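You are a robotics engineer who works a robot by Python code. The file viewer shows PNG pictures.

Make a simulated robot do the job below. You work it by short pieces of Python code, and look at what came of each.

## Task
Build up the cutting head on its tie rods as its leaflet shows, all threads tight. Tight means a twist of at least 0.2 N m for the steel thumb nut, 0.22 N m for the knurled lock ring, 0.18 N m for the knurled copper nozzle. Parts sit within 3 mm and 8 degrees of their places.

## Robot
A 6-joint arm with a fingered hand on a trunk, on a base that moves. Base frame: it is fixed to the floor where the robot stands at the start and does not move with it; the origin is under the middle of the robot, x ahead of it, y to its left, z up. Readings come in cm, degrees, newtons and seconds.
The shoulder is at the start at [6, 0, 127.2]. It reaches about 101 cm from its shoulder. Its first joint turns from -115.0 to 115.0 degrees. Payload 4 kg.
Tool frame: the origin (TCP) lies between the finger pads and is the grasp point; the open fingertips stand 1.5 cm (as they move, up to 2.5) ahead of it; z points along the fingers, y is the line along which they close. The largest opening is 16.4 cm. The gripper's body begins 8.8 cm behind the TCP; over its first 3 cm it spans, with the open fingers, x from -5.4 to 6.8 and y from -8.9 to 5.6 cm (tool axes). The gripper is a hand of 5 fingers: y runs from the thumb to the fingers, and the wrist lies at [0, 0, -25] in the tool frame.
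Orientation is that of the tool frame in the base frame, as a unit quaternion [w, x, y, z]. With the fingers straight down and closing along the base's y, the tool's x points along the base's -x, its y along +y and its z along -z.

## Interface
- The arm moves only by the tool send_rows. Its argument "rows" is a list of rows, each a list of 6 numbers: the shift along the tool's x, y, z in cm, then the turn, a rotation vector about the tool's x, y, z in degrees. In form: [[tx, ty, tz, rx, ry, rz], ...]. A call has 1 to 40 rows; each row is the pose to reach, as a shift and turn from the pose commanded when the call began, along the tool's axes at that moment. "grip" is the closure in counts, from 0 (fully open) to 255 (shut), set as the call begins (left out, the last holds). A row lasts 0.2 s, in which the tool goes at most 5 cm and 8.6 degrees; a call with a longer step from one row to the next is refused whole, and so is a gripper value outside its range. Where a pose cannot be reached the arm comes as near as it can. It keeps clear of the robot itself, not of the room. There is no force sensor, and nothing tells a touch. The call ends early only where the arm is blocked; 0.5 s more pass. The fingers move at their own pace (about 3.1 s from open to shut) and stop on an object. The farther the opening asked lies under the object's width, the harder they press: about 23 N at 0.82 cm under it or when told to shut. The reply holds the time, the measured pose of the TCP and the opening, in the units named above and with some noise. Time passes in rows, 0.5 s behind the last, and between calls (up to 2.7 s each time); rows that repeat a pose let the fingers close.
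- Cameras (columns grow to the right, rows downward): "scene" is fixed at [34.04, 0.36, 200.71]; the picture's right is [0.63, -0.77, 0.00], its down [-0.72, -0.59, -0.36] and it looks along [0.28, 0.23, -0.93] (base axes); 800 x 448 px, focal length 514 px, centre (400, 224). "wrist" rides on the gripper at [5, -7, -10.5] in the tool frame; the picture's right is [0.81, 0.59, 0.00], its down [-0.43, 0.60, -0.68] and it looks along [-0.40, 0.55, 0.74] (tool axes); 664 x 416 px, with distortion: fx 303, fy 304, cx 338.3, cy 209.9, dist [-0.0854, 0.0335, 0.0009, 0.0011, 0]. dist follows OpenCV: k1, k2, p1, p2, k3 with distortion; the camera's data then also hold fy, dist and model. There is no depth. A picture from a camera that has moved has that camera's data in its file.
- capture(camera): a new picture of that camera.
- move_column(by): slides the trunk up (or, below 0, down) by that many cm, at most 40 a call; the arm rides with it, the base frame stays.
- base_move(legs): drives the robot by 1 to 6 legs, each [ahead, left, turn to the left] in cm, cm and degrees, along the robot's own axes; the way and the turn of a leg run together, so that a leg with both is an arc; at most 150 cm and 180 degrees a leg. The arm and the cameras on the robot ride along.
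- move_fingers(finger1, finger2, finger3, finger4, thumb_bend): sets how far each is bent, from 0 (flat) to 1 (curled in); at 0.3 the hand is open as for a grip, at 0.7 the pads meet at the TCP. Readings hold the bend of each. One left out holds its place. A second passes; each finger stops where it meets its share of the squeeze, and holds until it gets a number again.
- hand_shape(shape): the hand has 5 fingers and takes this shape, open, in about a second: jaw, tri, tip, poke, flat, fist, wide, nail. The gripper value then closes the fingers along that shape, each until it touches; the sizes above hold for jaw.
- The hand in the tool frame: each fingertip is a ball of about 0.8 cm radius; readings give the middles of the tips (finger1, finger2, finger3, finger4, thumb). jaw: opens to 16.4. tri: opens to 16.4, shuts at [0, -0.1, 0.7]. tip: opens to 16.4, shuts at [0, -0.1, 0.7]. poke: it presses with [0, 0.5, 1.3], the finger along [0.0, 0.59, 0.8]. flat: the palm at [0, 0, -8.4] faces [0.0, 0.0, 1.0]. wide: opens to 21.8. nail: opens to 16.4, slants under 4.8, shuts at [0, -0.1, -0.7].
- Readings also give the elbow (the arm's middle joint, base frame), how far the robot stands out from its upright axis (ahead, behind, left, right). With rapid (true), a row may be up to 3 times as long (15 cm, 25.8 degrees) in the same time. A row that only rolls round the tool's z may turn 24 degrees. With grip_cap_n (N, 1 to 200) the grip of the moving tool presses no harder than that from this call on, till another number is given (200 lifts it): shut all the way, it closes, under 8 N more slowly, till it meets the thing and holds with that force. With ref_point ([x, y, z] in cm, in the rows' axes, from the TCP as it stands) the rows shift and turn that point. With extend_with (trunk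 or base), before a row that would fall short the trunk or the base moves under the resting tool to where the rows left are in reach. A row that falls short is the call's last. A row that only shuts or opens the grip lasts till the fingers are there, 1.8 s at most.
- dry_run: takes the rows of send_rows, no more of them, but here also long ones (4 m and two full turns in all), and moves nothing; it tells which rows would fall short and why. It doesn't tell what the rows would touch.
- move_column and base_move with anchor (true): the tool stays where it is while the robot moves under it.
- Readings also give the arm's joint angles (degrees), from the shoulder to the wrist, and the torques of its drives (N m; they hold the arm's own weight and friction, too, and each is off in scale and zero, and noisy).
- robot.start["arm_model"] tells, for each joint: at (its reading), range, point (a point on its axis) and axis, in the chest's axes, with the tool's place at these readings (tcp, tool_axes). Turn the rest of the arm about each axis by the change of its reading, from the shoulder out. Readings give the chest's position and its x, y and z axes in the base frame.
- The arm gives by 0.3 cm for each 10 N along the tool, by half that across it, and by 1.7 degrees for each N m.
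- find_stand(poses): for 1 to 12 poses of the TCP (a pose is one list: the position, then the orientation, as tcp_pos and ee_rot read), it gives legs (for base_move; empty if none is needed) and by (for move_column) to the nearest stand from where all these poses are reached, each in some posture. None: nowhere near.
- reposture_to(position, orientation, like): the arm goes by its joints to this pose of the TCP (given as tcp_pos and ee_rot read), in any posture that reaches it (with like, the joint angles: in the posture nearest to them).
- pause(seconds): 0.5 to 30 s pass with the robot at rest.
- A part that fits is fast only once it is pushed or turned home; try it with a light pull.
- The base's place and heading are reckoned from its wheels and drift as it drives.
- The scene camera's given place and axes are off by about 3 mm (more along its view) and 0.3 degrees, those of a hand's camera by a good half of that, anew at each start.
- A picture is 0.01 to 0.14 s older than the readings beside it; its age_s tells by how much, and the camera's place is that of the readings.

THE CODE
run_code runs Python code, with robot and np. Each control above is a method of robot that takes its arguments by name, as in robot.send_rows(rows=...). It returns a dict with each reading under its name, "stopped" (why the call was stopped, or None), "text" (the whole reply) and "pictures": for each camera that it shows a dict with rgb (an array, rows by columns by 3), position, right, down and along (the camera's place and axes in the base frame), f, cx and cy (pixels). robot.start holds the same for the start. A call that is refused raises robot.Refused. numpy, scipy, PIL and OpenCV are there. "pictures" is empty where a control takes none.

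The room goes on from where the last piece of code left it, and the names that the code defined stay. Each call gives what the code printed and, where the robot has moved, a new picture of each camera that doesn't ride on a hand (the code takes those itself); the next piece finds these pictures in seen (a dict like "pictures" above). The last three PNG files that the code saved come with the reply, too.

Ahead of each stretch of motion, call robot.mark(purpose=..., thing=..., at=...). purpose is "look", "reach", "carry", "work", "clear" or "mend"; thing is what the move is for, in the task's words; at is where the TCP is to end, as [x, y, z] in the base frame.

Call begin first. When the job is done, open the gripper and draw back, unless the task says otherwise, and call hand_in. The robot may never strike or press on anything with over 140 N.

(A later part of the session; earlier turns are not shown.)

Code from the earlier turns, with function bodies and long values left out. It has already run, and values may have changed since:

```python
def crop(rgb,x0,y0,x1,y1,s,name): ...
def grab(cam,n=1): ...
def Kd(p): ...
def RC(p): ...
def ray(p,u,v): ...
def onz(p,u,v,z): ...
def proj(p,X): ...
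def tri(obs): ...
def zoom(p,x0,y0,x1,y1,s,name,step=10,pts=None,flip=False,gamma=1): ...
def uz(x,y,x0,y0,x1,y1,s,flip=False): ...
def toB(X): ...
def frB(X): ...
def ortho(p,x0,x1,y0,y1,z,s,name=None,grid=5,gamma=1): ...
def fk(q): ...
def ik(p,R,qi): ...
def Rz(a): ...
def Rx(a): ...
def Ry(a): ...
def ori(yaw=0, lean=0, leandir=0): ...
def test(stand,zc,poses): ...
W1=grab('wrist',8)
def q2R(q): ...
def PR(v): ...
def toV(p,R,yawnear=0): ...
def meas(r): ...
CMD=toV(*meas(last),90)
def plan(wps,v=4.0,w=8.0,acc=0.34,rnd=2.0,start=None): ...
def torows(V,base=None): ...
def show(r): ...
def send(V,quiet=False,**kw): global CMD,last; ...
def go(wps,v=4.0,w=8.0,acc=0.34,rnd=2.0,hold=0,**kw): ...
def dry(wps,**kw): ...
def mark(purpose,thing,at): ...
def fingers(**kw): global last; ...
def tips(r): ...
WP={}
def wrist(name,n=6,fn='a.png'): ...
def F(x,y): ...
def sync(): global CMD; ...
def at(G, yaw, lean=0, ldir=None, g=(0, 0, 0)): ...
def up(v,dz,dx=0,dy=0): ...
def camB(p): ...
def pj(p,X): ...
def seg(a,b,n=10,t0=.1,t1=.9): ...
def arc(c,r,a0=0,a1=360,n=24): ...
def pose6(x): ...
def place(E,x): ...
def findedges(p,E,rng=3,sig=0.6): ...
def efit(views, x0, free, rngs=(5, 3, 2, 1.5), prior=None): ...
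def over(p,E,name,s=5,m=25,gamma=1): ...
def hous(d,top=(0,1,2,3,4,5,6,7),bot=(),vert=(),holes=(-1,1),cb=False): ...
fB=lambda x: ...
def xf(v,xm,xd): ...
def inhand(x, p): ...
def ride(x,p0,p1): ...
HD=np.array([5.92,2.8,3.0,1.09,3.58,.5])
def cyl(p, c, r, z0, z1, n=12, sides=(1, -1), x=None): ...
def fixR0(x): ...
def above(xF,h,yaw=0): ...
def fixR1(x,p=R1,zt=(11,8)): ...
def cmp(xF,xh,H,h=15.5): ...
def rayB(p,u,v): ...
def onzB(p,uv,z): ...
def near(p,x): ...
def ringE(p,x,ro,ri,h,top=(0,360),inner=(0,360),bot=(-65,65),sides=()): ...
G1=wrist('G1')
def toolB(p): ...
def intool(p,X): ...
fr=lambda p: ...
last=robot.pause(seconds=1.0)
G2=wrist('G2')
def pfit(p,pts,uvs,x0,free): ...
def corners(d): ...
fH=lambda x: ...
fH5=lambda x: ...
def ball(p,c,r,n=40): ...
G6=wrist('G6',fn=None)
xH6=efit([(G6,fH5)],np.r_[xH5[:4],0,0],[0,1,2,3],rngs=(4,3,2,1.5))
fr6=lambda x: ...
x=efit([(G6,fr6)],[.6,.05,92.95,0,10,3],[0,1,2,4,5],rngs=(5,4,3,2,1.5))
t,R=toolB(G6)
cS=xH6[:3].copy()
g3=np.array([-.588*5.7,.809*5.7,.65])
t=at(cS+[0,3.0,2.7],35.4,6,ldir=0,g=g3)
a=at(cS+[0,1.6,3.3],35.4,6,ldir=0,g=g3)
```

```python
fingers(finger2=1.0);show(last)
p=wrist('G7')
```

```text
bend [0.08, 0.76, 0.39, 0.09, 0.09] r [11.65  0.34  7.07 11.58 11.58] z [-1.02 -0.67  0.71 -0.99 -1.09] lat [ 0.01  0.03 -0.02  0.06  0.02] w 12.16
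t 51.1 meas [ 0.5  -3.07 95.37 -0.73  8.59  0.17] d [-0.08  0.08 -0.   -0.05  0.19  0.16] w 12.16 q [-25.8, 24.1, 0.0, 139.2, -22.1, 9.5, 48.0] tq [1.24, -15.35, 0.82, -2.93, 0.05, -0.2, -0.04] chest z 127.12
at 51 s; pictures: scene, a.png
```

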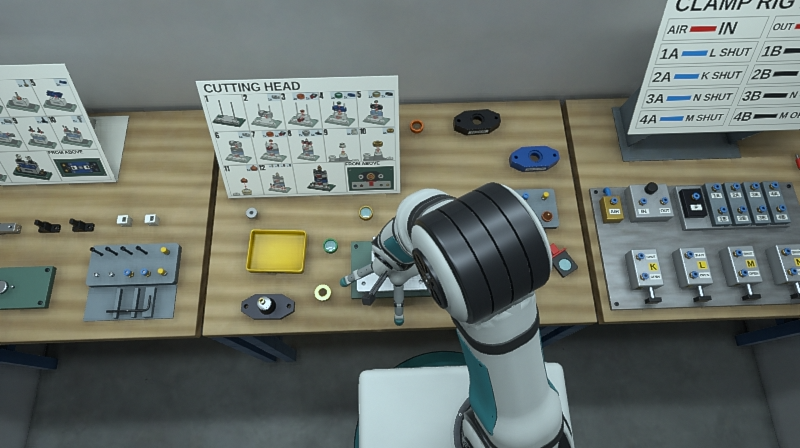

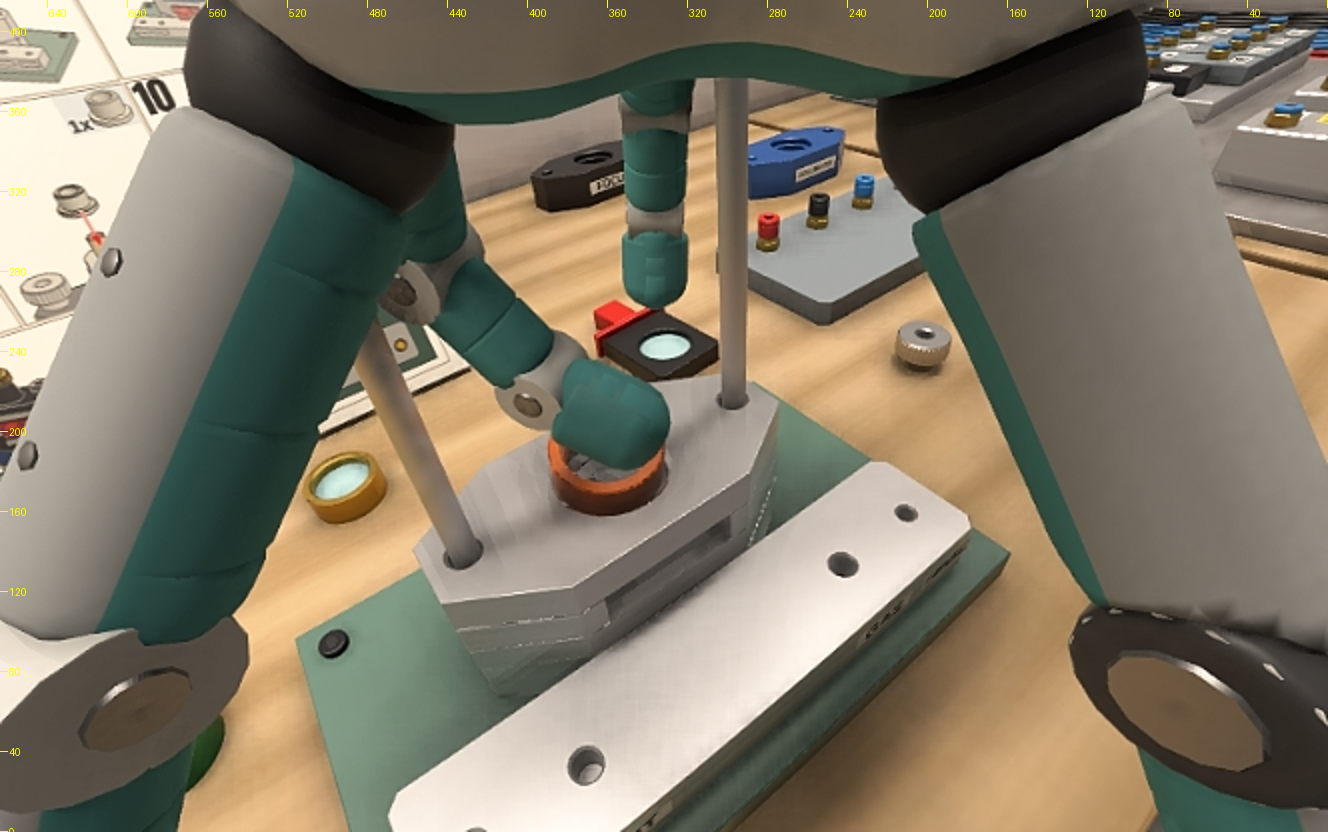

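```python
g3=np.array([-.588*7.07,.809*7.07,.7])
a=at(cS+[0,2.2,3.2],35.4,5,ldir=0,g=g3)
t=at(cS+[0,2.95,2.05],35.4,5,ldir=0,g=g3);print(a,t)
go([up(CMD,.2,0,-1.2),a,up(t,.8),t],v=2,w=7,rnd=.7)
tips(last)
G8=wrist('G8')
fH8=lambda x:place(hous(HD,top=(0,1,2,3,6,7),vert=(1,),holes=()),x)
xH8=efit([(G8,fH8)],np.r_[xH6[:4],0,0],[0,1,2,3],rngs=(5,4,3,2,1.5))
t,R=toolB(G8);print(np.array(last['fingertips'])[2]@R.T+t-xH8[:3])
over(G8,fH8(xH8),'b.png',s=8)
```

```text
[ 0.60618523 -4.94966191 95.16997917 35.4         5.          0.        ] [ 0.60618523 -4.19966191 94.01997917 35.4         5.          0.        ]
t 53.4 meas [ 0.27 -4.17 94.06 35.26  5.38  0.36] d [-0.34  0.03  0.04 -0.14  0.38  0.36] w 12.16 q [-25.4, 26.6, 0.0, 138.3, -10.8, 10.1, 0.6] tq [1.54, -15.69, 0.76, -2.67, 0.03, -0.04, -0.08] chest z 127.12 
bend [0.08, 1.0, 0.39, 0.09, 0.09] r [11.65 -2.13  7.07 11.58 11.58] z [-1.02 -4.75  0.71 -0.99 -1.09] lat [ 0.01 -0.07 -0.02  0.06  0.02] w 12.16
fit [ 0.75 -0.02 91.85 -0.59  0.    0.  ] med 0.1 in 0.99 sd [0.   0.01 0.01 0.08]
[-0.12382294  2.85425006  2.1612415 ]
at 53 s; pictures: scene, a.png, b.png
```

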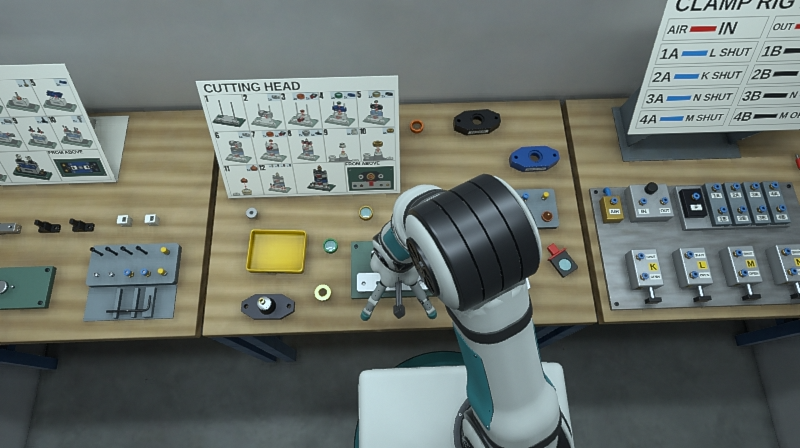

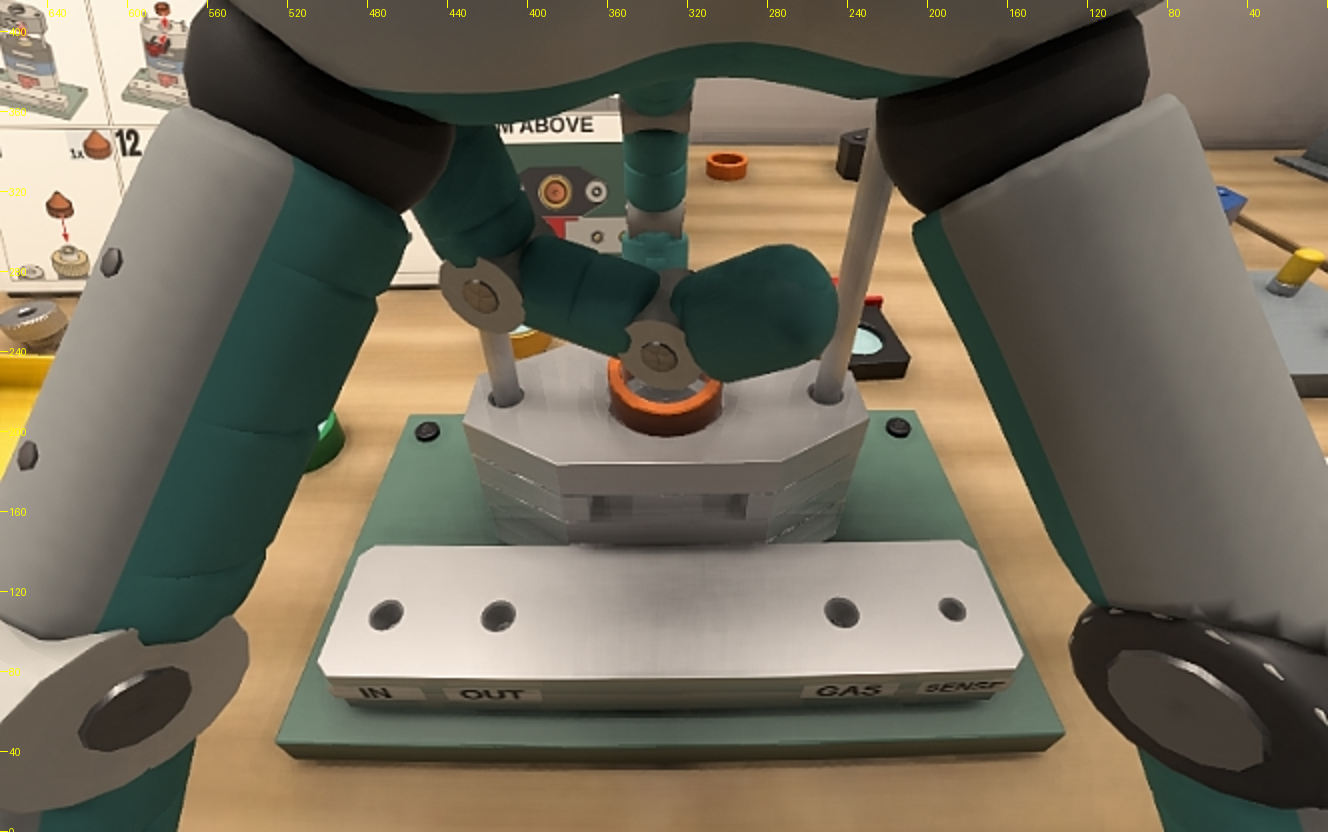

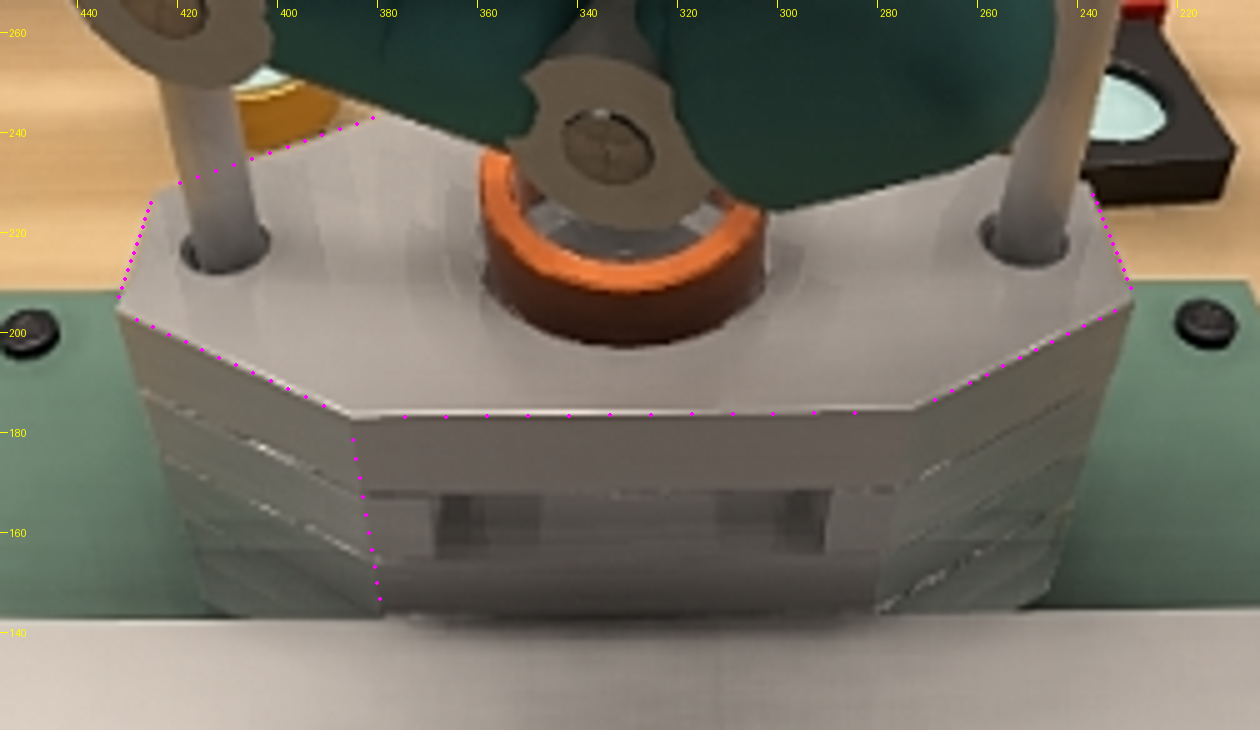

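```python
b=up(CMD,-.5,0,-.75)
go([b],v=.5)
G9=wrist('G9',fn=None);zoom(G9,280,170,380,250,10,'b.png',flip=True)
go([up(CMD,.8,0,.2),up(CMD,2.2,0,-1),up(CMD,2.6,0,-3.5)],v=2,rnd=.5)
G10=wrist('G10');zoom(G10,280,170,380,270,10,'c.png',flip=True)
```

```text
t 54.5 meas [ 0.37 -4.93 93.54 35.15  5.38  0.36] d [-0.23  0.02  0.02 -0.25  0.38  0.36] w 12.16 q [-25.9, 27.1, 0.0, 139.3, -12.8, 8.8, 3.0] tq [1.13, -16.0, 0.76, -2.43, -0.02, -0.22, 0.0] chest z 127.12 
t 55.8 meas [ 0.51 -8.4  96.15 35.15  5.38  0.36] d [-0.09  0.05  0.03 -0.25  0.38  0.36] w 12.16 q [-28.8, 19.6, 0.0, 145.5, -12.7, 10.2, 5.8] tq [1.53, -13.31, 0.88, -2.97, 0.13, -0.2, -0.05] chest z 127.12
at 56 s; pictures: scene, b.png, a.png, c.png
```

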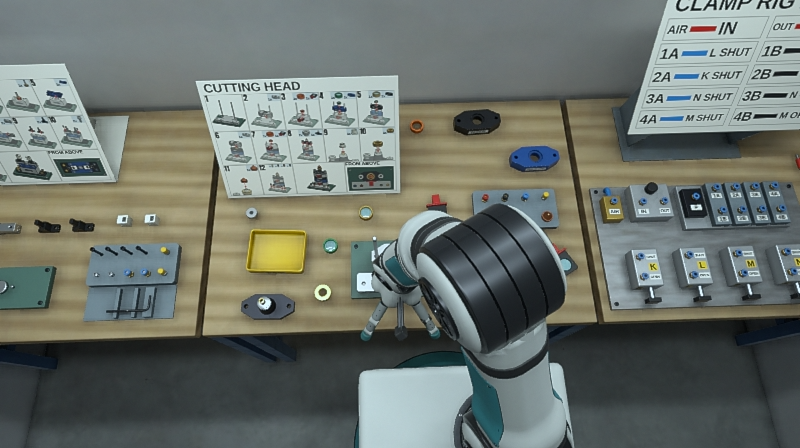

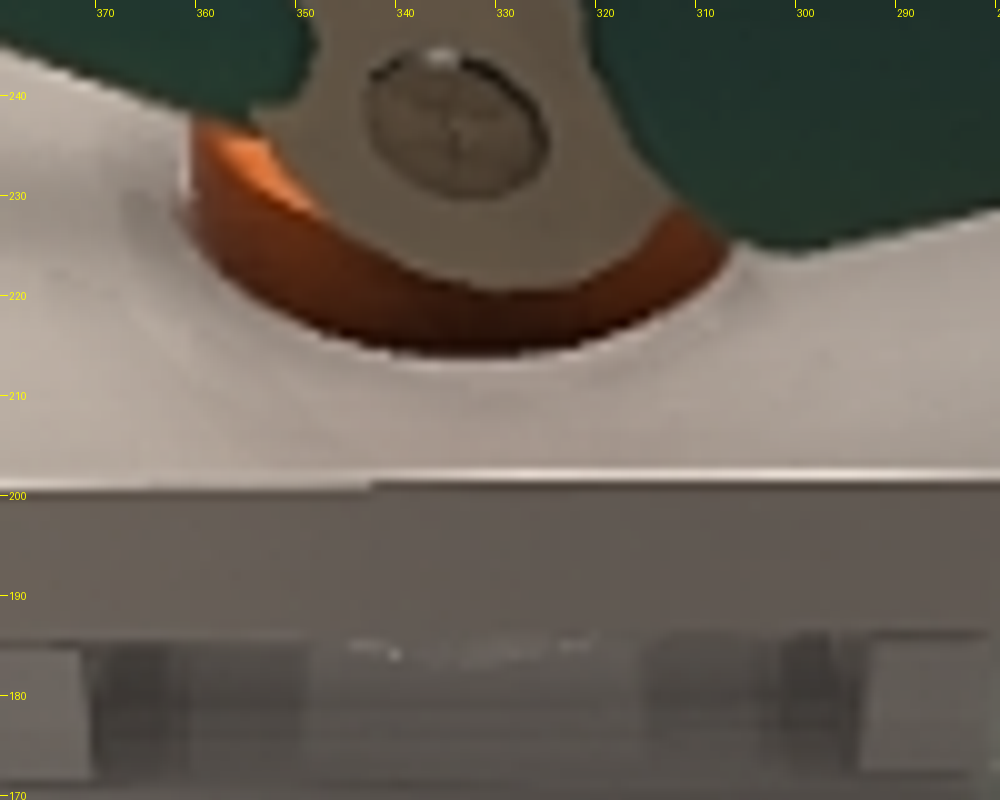

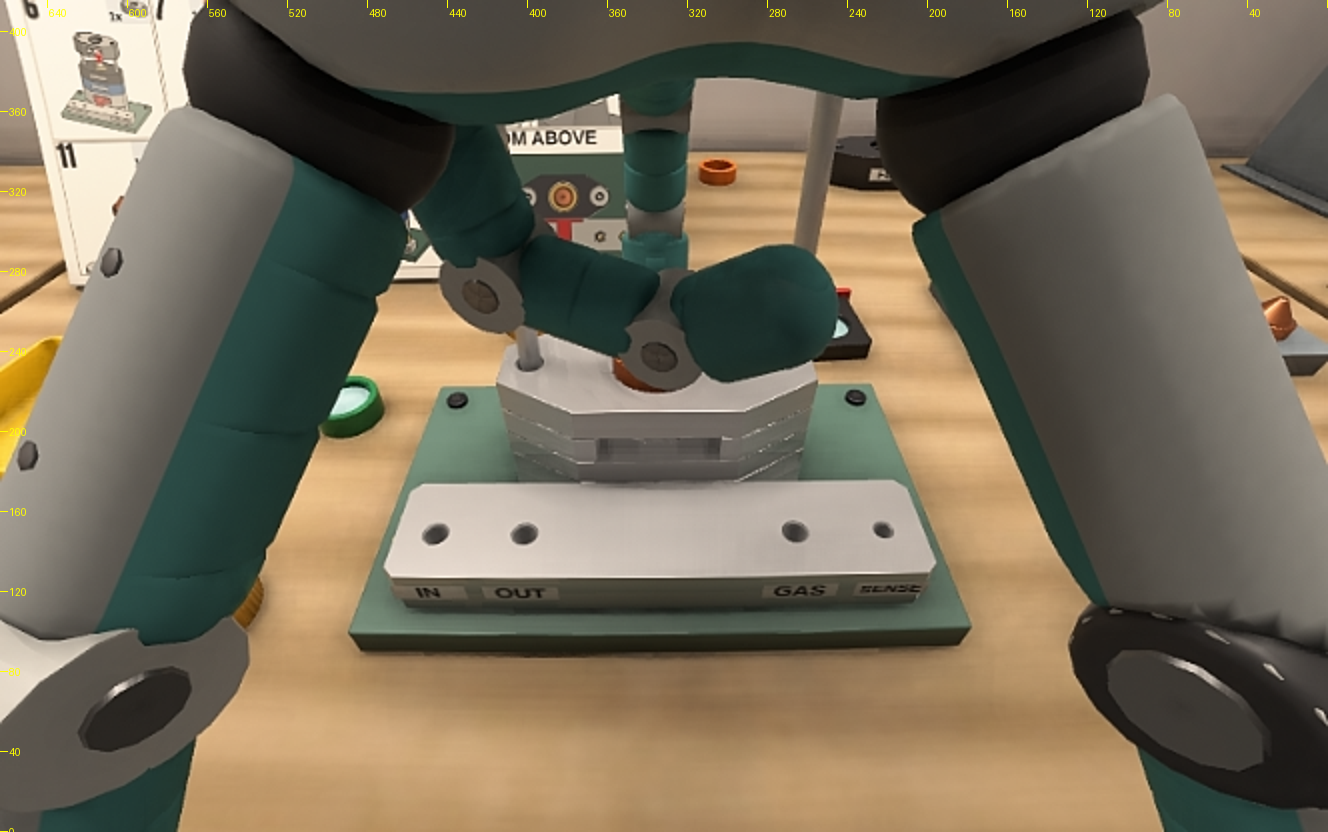

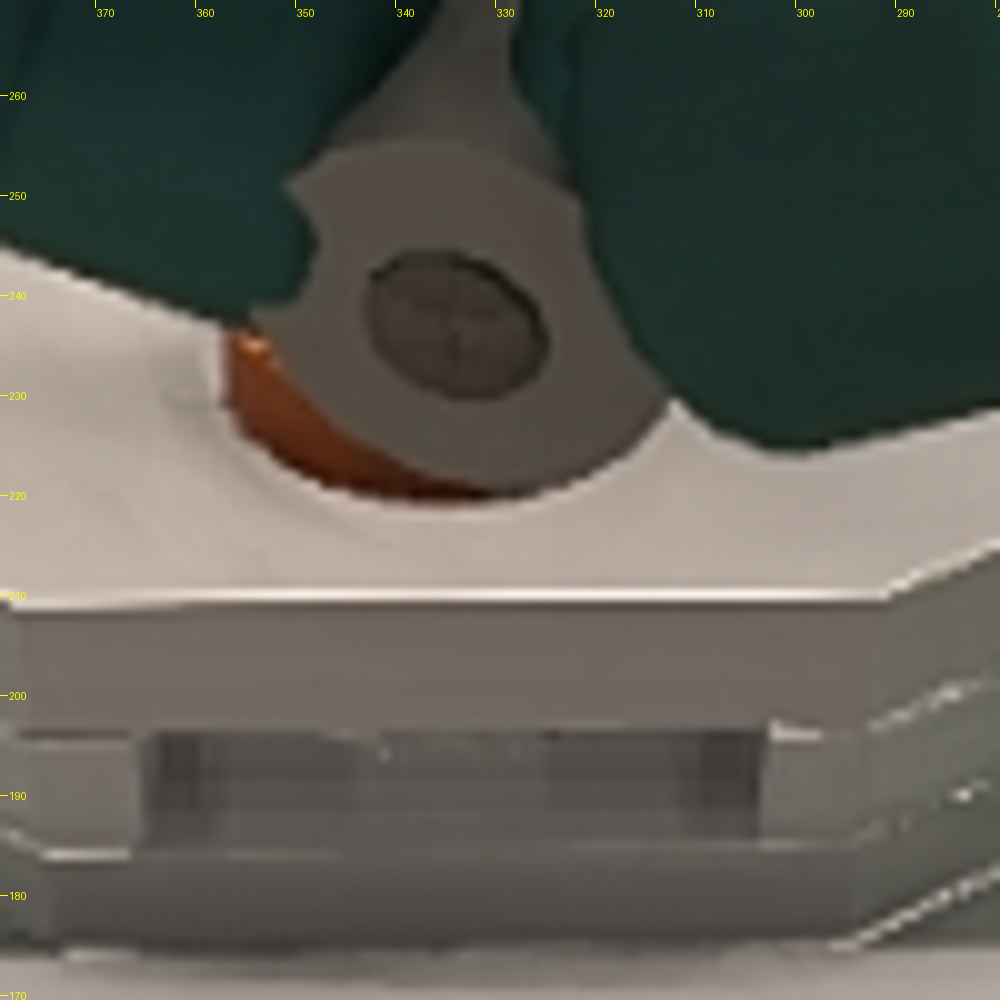

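```python
def fplane(p,uv,ang,off):
    o,r=rayB(p,*uv);t,R=toolB(p);o=(o-t)@R;r=r@R
    e=np.array([np.cos(np.radians(ang)),np.sin(np.radians(ang)),0]);n=np.array([e[1],-e[0],0])
    X=o+r*(off-o@n)/(r@n);return np.array([X@e,X[2]]).round(2)
print('r3.66 distal',fplane(G2,F(433,396),54,.9))
print('r5.1 distal',fplane(G1,F(366,370),54,.9))
print('.76',fplane(WP['G7'],F(528,404),54,.9),fplane(WP['G7'],F(402,292),54,.9))
print('1.0',fplane(G8,F(658,356),54,.9),fplane(G8,F(480,295),54,.9))
# slot corners on the front face
def onface(p,uv,x,yf):
    o,r=rayB(p,*uv);t,R=pose6(x);o=(o-t)@R;r=r@R;return (o+r*(yf-o[1])/r[1]).round(2)
for uv in [(369,168),(289.5,168.6),(368,155),(290.5,155.5)]: print(onface(G8,uv,xH8,-2.8))
zoom(WP['G7'],295,215,380,275,14,'a.png',step=10,flip=True,gamma=.7)
zoom(W1,280,0,350,85,12,'b.png',step=10,flip=True,gamma=.7)
zoom(W1,280,170,385,300,8,'c.png',step=10,flip=True,gamma=.7)
```

```text
r3.66 distal [ 5.12 -0.79]
r5.1 distal [ 6.81 -1.1 ]
.76 [ 2.66 -1.33] [ 4.94 -3.68]
1.0 [-0.16 -3.45] [ 3.18 -3.99]
[-2.21 -2.8  -1.24]
[ 2.26 -2.8  -1.25]
[-2.24 -2.8  -2.41]
[ 2.32 -2.8  -2.44]
at 56 s; pictures: a.png, b.png, c.png
```

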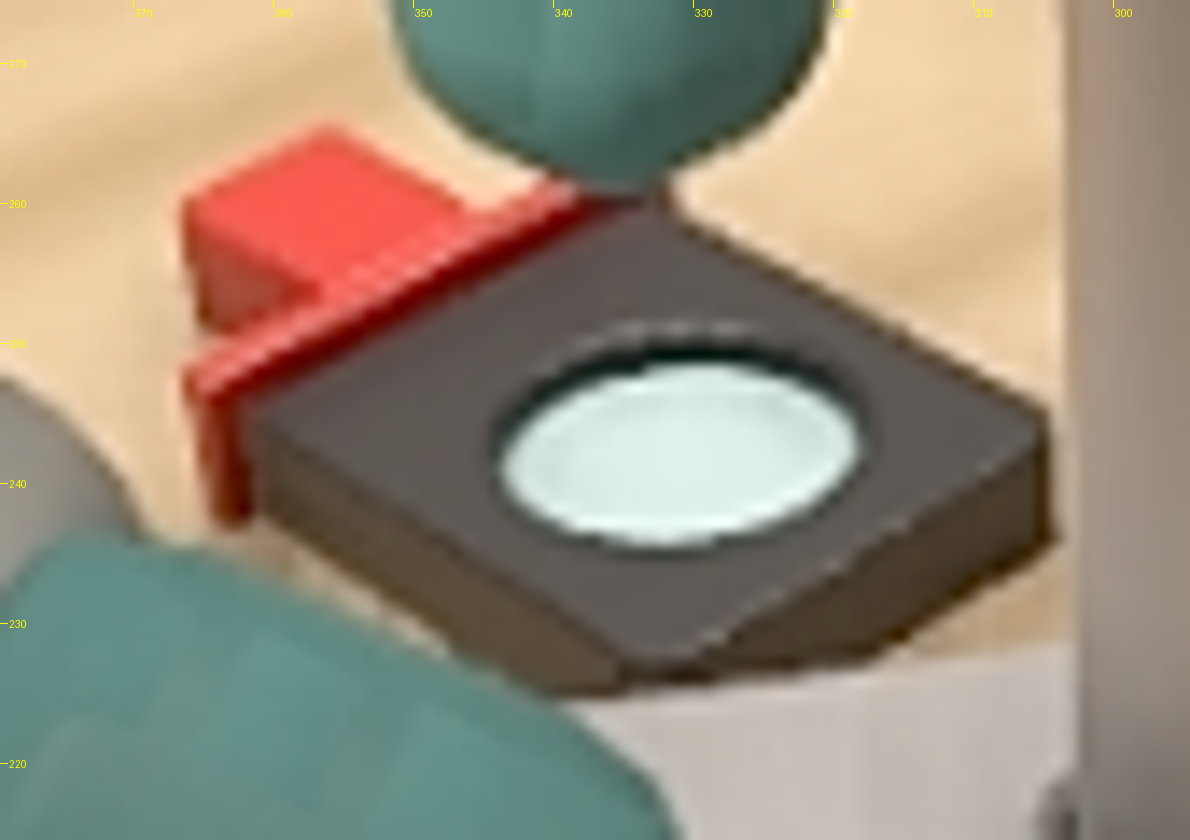

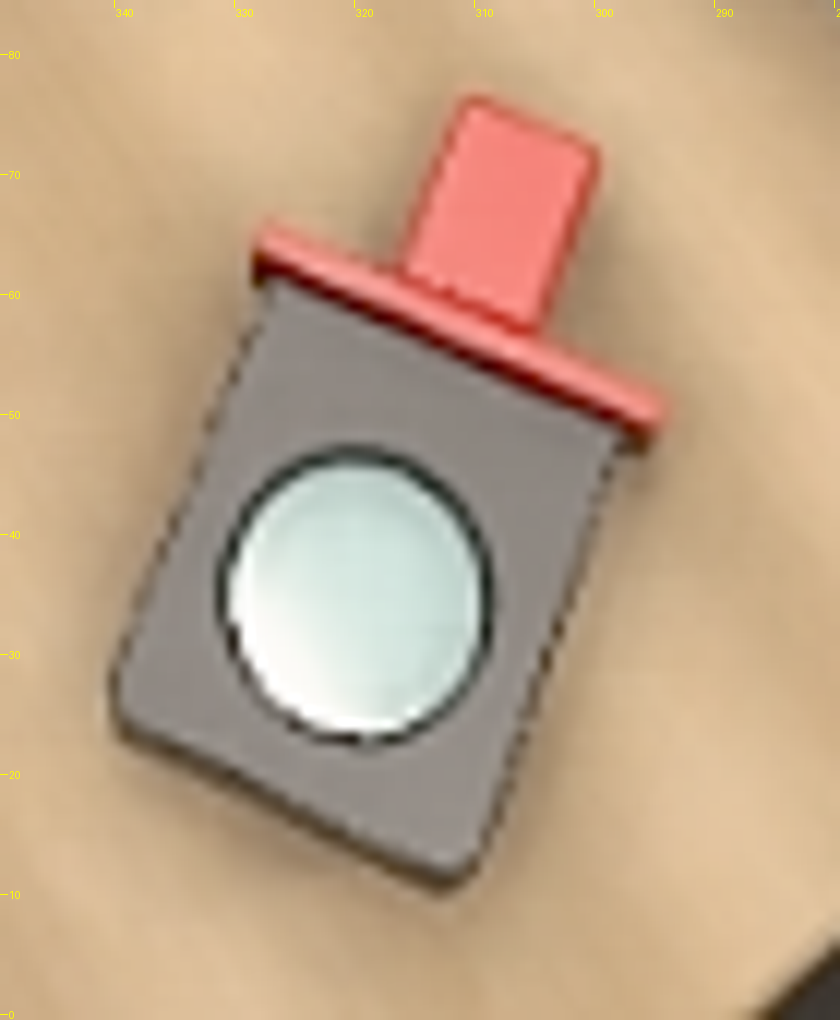

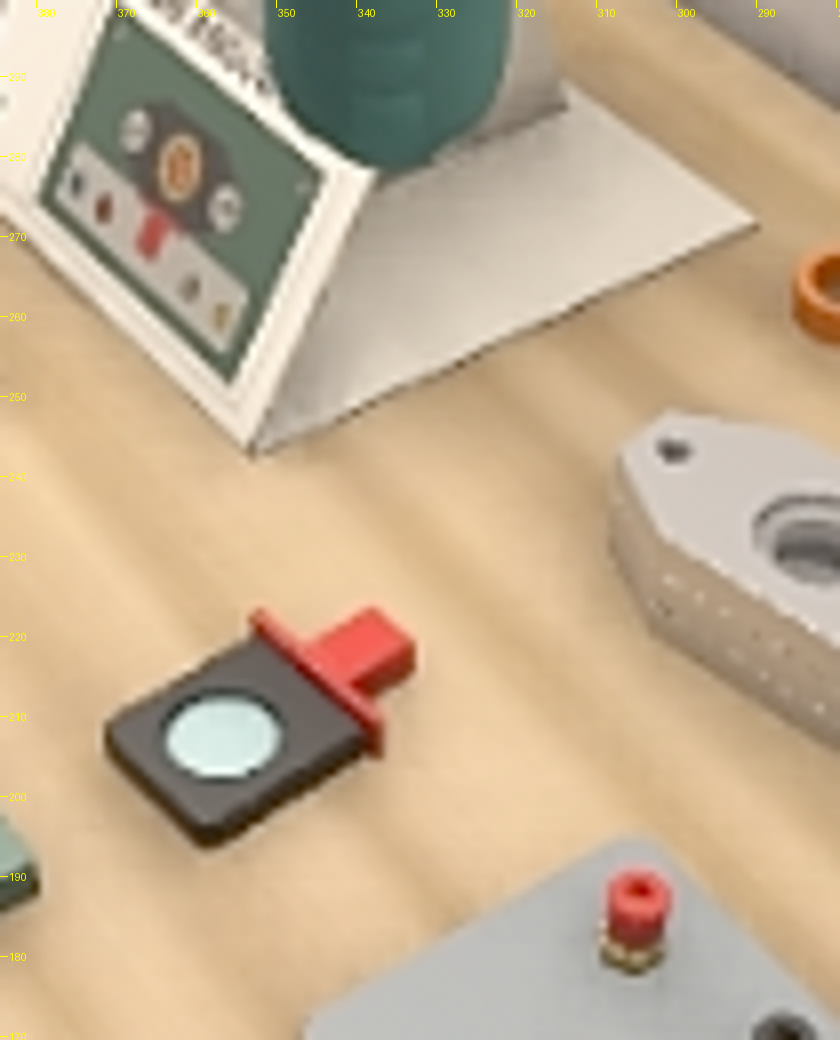

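```python
mark('clear','first orange seal ring',up(CMD,0,0,-5.5))
m0=toV(*meas(last),CMD[3])
r=robot.base_move(legs=[[-5.5,0,0]]);last=r;print(r['robot x, y, heading'],r['chest position'],r['chest axes'][0])
m1=toV(*meas(r),CMD[3]);print(m1-m0)
CMD=CMD+np.r_[0,-5.5,0,0,0,0];show(r)
mark('reach','first window drawer',[10.5,17.2,86.8])
fingers(finger2=0.08,finger3=0.43,finger4=0.43,thumb_bend=0.5)
last=robot.pause(seconds=1.5);tips(last)
D0=wrist('D0');zoom(D0,280,200,390,290,10,'b.png',flip=True)
```

```text
[33.59, -20.78, 41.4] [33.65, -20.9, 127.23] [0.7527, 0.6584, -0.0003]
[-0.00999716 -5.69700799  0.          0.          0.          0.        ]
t 57.2 meas [  0.5  -14.1   96.15  35.15   5.38   0.36] d [-0.1  -0.15  0.03 -0.25  0.38  0.36] w 12.16 q [-28.8, 19.6, 0.0, 145.5, -12.4, 10.2, 5.5] tq [1.46, -12.83, 0.76, -2.97, -0.05, -0.19, -0.01] chest z 127.23 
bend [0.08, 0.8, 0.43, 0.34, 0.41] r [11.65 -0.16  6.33  8.23  6.17] z [-1.02 -1.3   0.75  0.78  0.93] lat [ 0.01 -0.02  0.1   0.06  0.01] w 9.96
bend [0.08, 0.47, 0.43, 0.43, 0.5] r [11.65  5.35  6.33  6.34  4.91] z [-1.02  1.12  0.75  0.67  0.71] lat [ 0.01  0.02  0.1  -0.03 -0.05] w 9.71
at 60 s; pictures: scene, a.png, b.png
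```

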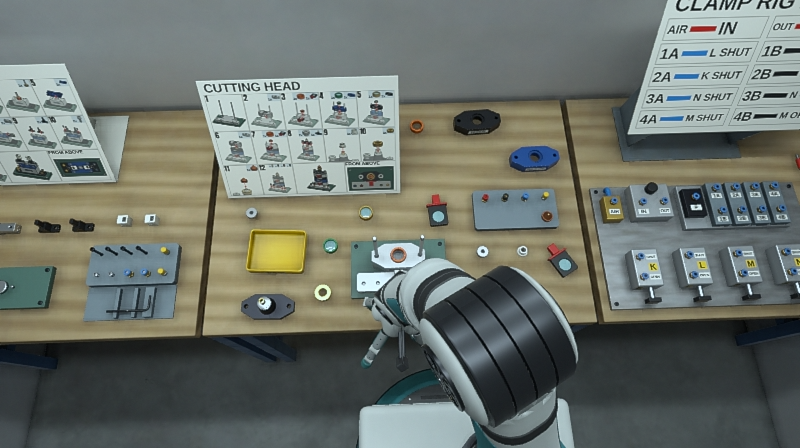

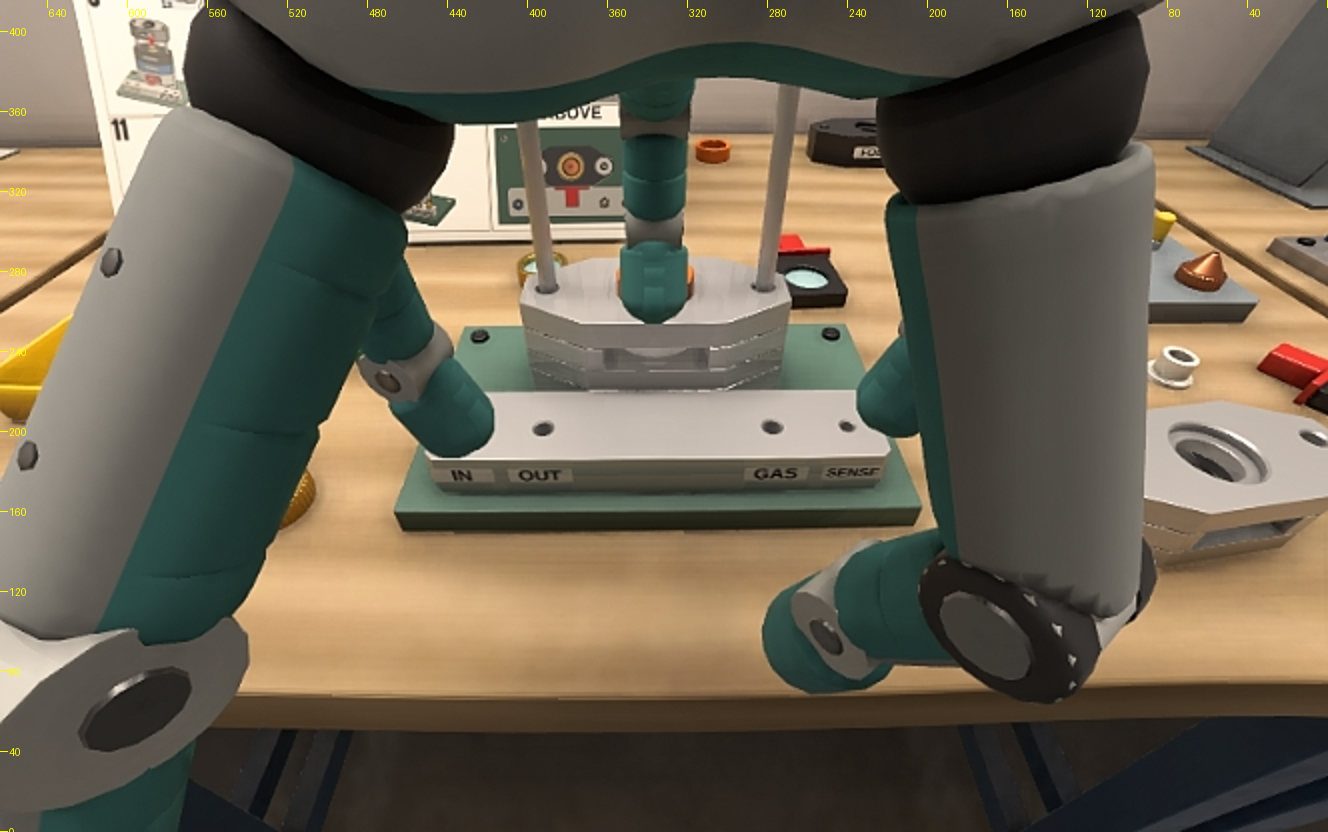

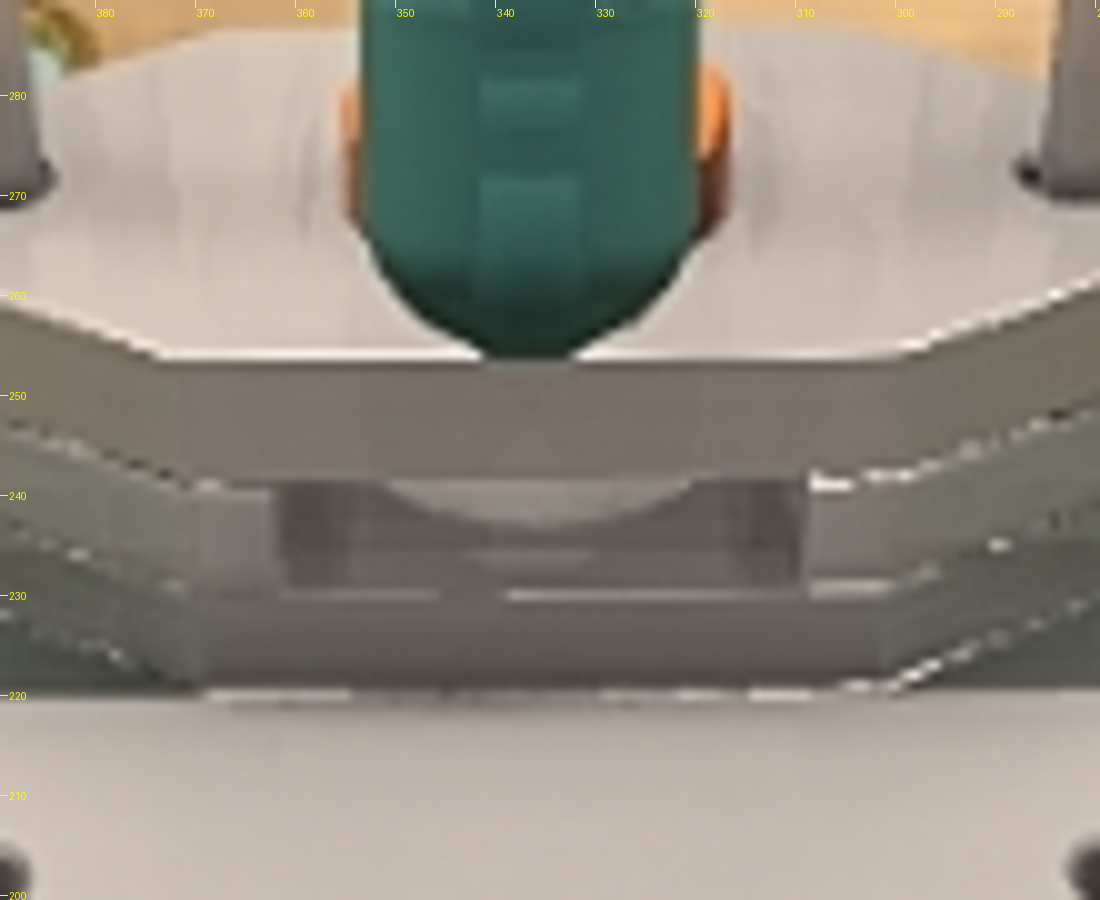

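```python
fD=lambda x:place(hous(HD,top=(0,(1,.05,.3),(1,.7,.95),2,3,7),vert=(1,),holes=()),x)
xHD=efit([(D0,fD)],np.r_[xH8[:4],0,0],[0,1,2,3],rngs=(5,4,3,2,1.5))
go([[1.5,-12,101,25,3,0],[3,-5,107.5,-5,0,0]],v=4)
tips(last)
D1=wrist('D1')
fD=lambda x:place(hous(HD,top=(0,1,2,3,5,7),vert=(1,),holes=()),x)
xHD1=efit([(D1,fD)],xHD,[0,1,2,3],rngs=(5,4,3,2,1.5))
f=lambda x:ringE(D1,x,1.66,1.29,1.22,bot=None)
x=efit([(D1,f)],xHD1+[0,0,.72,0,0,0],[0,1,2,4,5],rngs=(3,2,1.5));print(x-xHD1)
over(D1,np.r_[fD(xHD1),f(xHD1+[0,0,.72,0,0,0])],'b.png',s=8,m=10)
```

```text
fit [ 0.61  0.07 91.87 -0.53  0.    0.  ] med 0.11 in 0.96 sd [0.01 0.02 0.02 0.15]
t 62.0 meas [  2.93  -5.01 107.59  -5.25   0.15   0.55] d [-0.07 -0.01  0.09 -0.25  0.15  0.55] w 9.66 q [-17.6, 10.2, 0.0, 129.9, 0.9, 39.4, 21.8] tq [0.94, -14.47, 0.79, -5.21, 0.03, 0.01, -0.03] chest z 127.1 
bend [0.08, 0.08, 0.43, 0.43, 0.5] r [11.65 11.55  6.33  6.34  4.47] z [-1.02 -0.97  0.75  0.67  0.49] lat [ 0.01 -0.01  0.1  -0.03  0.04] w 9.66
fit [ 0.69 -0.08 91.9  -0.52  0.    0.  ] med 0.04 in 1.0 sd [0.01 0.01 0.02 0.1 ]
fit [ 0.61 -0.44 93.44 -0.52 -2.01  0.79] med 0.13 in 0.93 sd [0.02 0.06 0.14 0.95 0.95]
[-0.08680379 -0.36118557  1.53629632  0.         -2.00586914  0.78531028]
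at 62 s; pictures: scene, a.png, b.png
```

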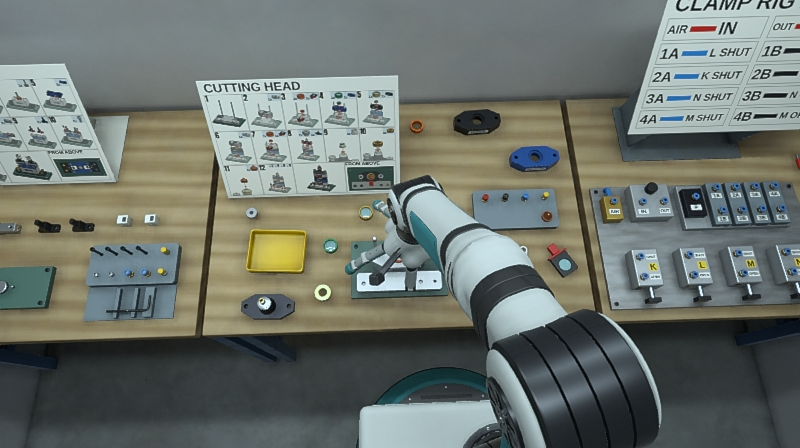

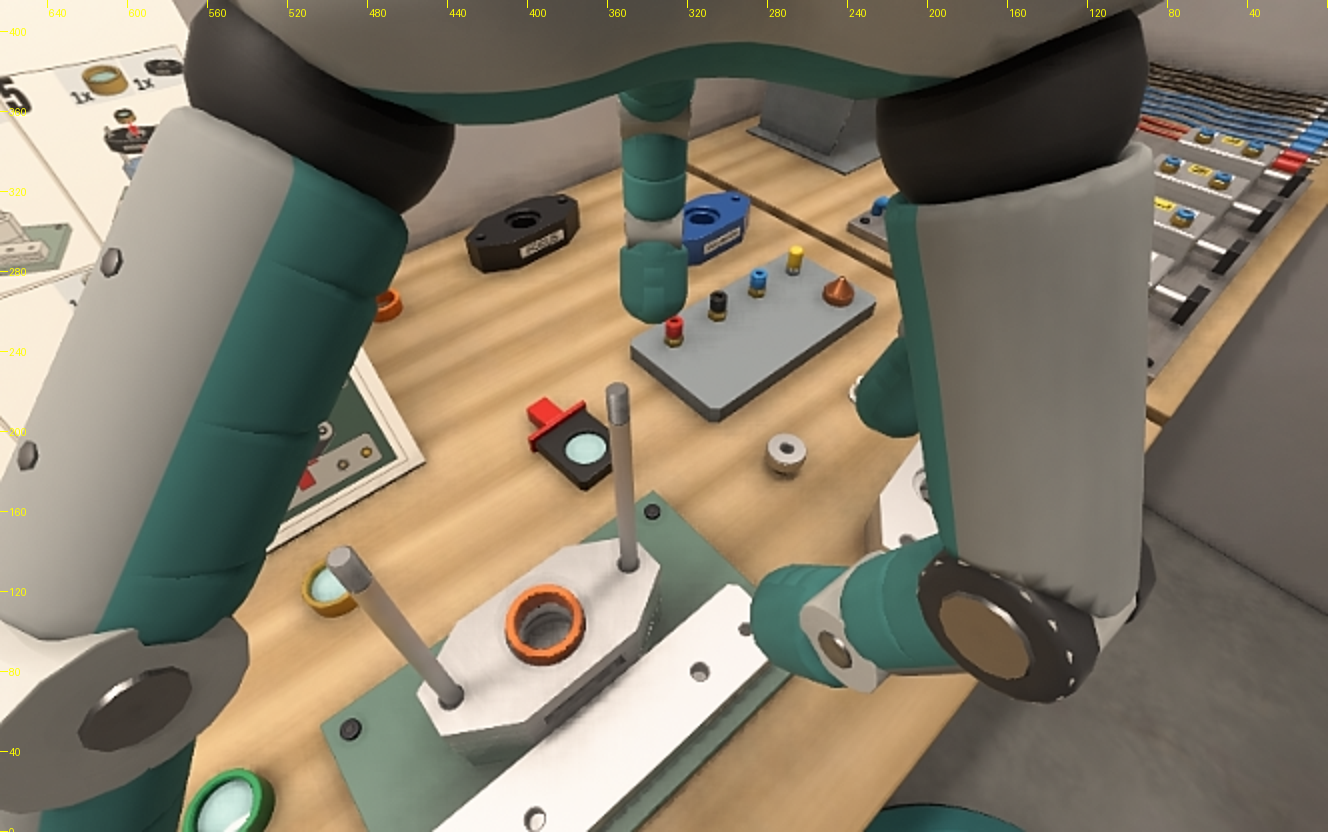

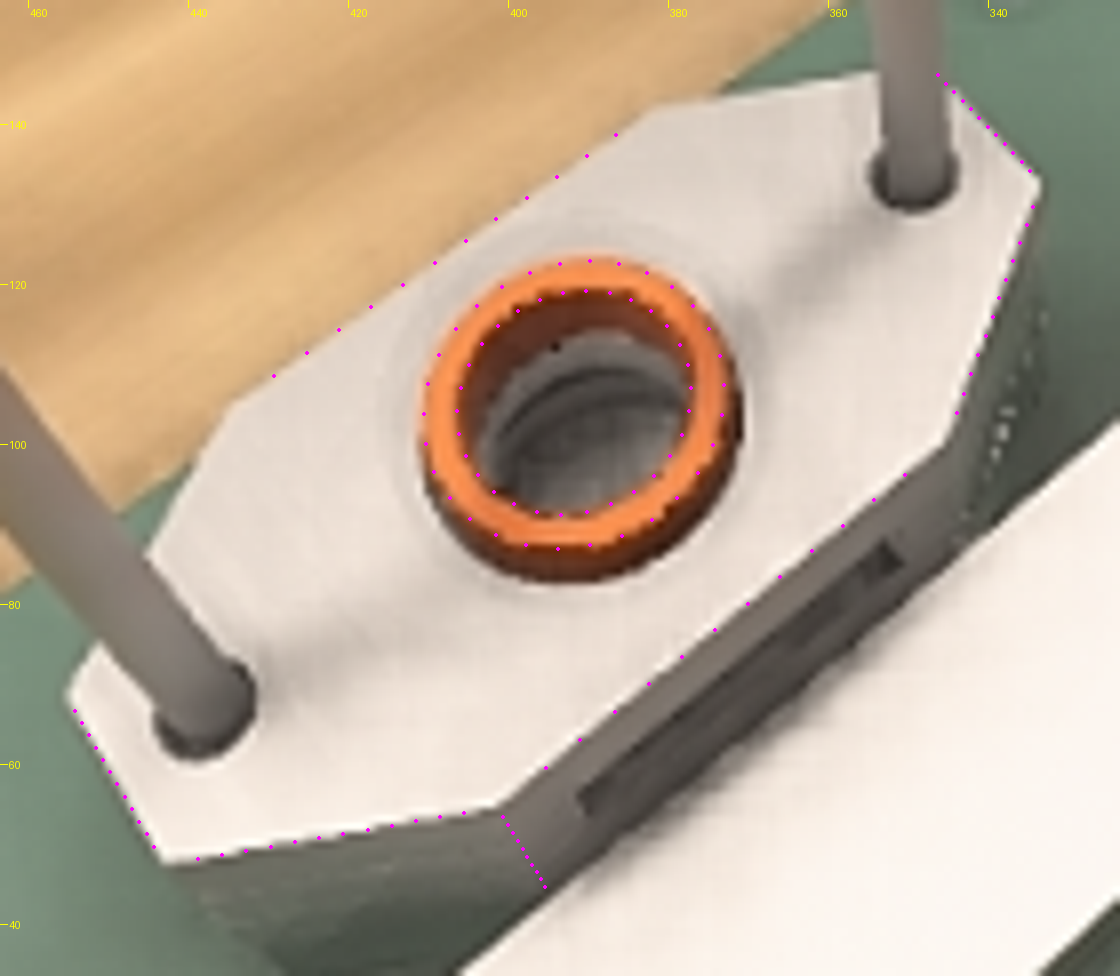

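```python
x=efit([(D1,lambda x:ringE(D1,x,*x[6:9],bot=None))],np.r_[xHD1+[0,0,.7,0,0,0],1.68,1.3,1.2],[0,1,6,7],rngs=(3,2,1.5))
print('lens',onzB(D1,F(587,448),85.8),'handle end',onzB(D1,F(537,402),86.35))
go([[9,9,107.5,-65,0,0],[10.8,15.5,104,-95,0,0],[10.8,17,95,-105.5,0,0]],v=4,w=8.3)
D2=wrist('D2')
ortho(D2,4,17,7,21,86.1,60,'b.png',grid=1)
```

```text
fit [ 0.72 -0.07 92.6  -0.52  0.    0.    1.69  1.33  1.2 ] med 0.12 in 0.93 sd [0.01 0.01 0.01 0.01]
lens [10.93592846 11.20777667 85.8       ] handle end [10.56035971 16.65996327 86.35      ]
t 65.6 meas [  10.69   16.98   95.07 -105.75    0.48    0.39] d [-0.11 -0.02  0.07 -0.25  0.48  0.39] w 9.65 q [-4.1, 48.7, 0.0, 89.0, 0.6, 41.8, 109.2] tq [1.67, -25.01, 0.87, -5.49, 0.07, -0.23, -0.07] chest z 127.16
at 66 s; pictures: scene, a.png, b.png
```

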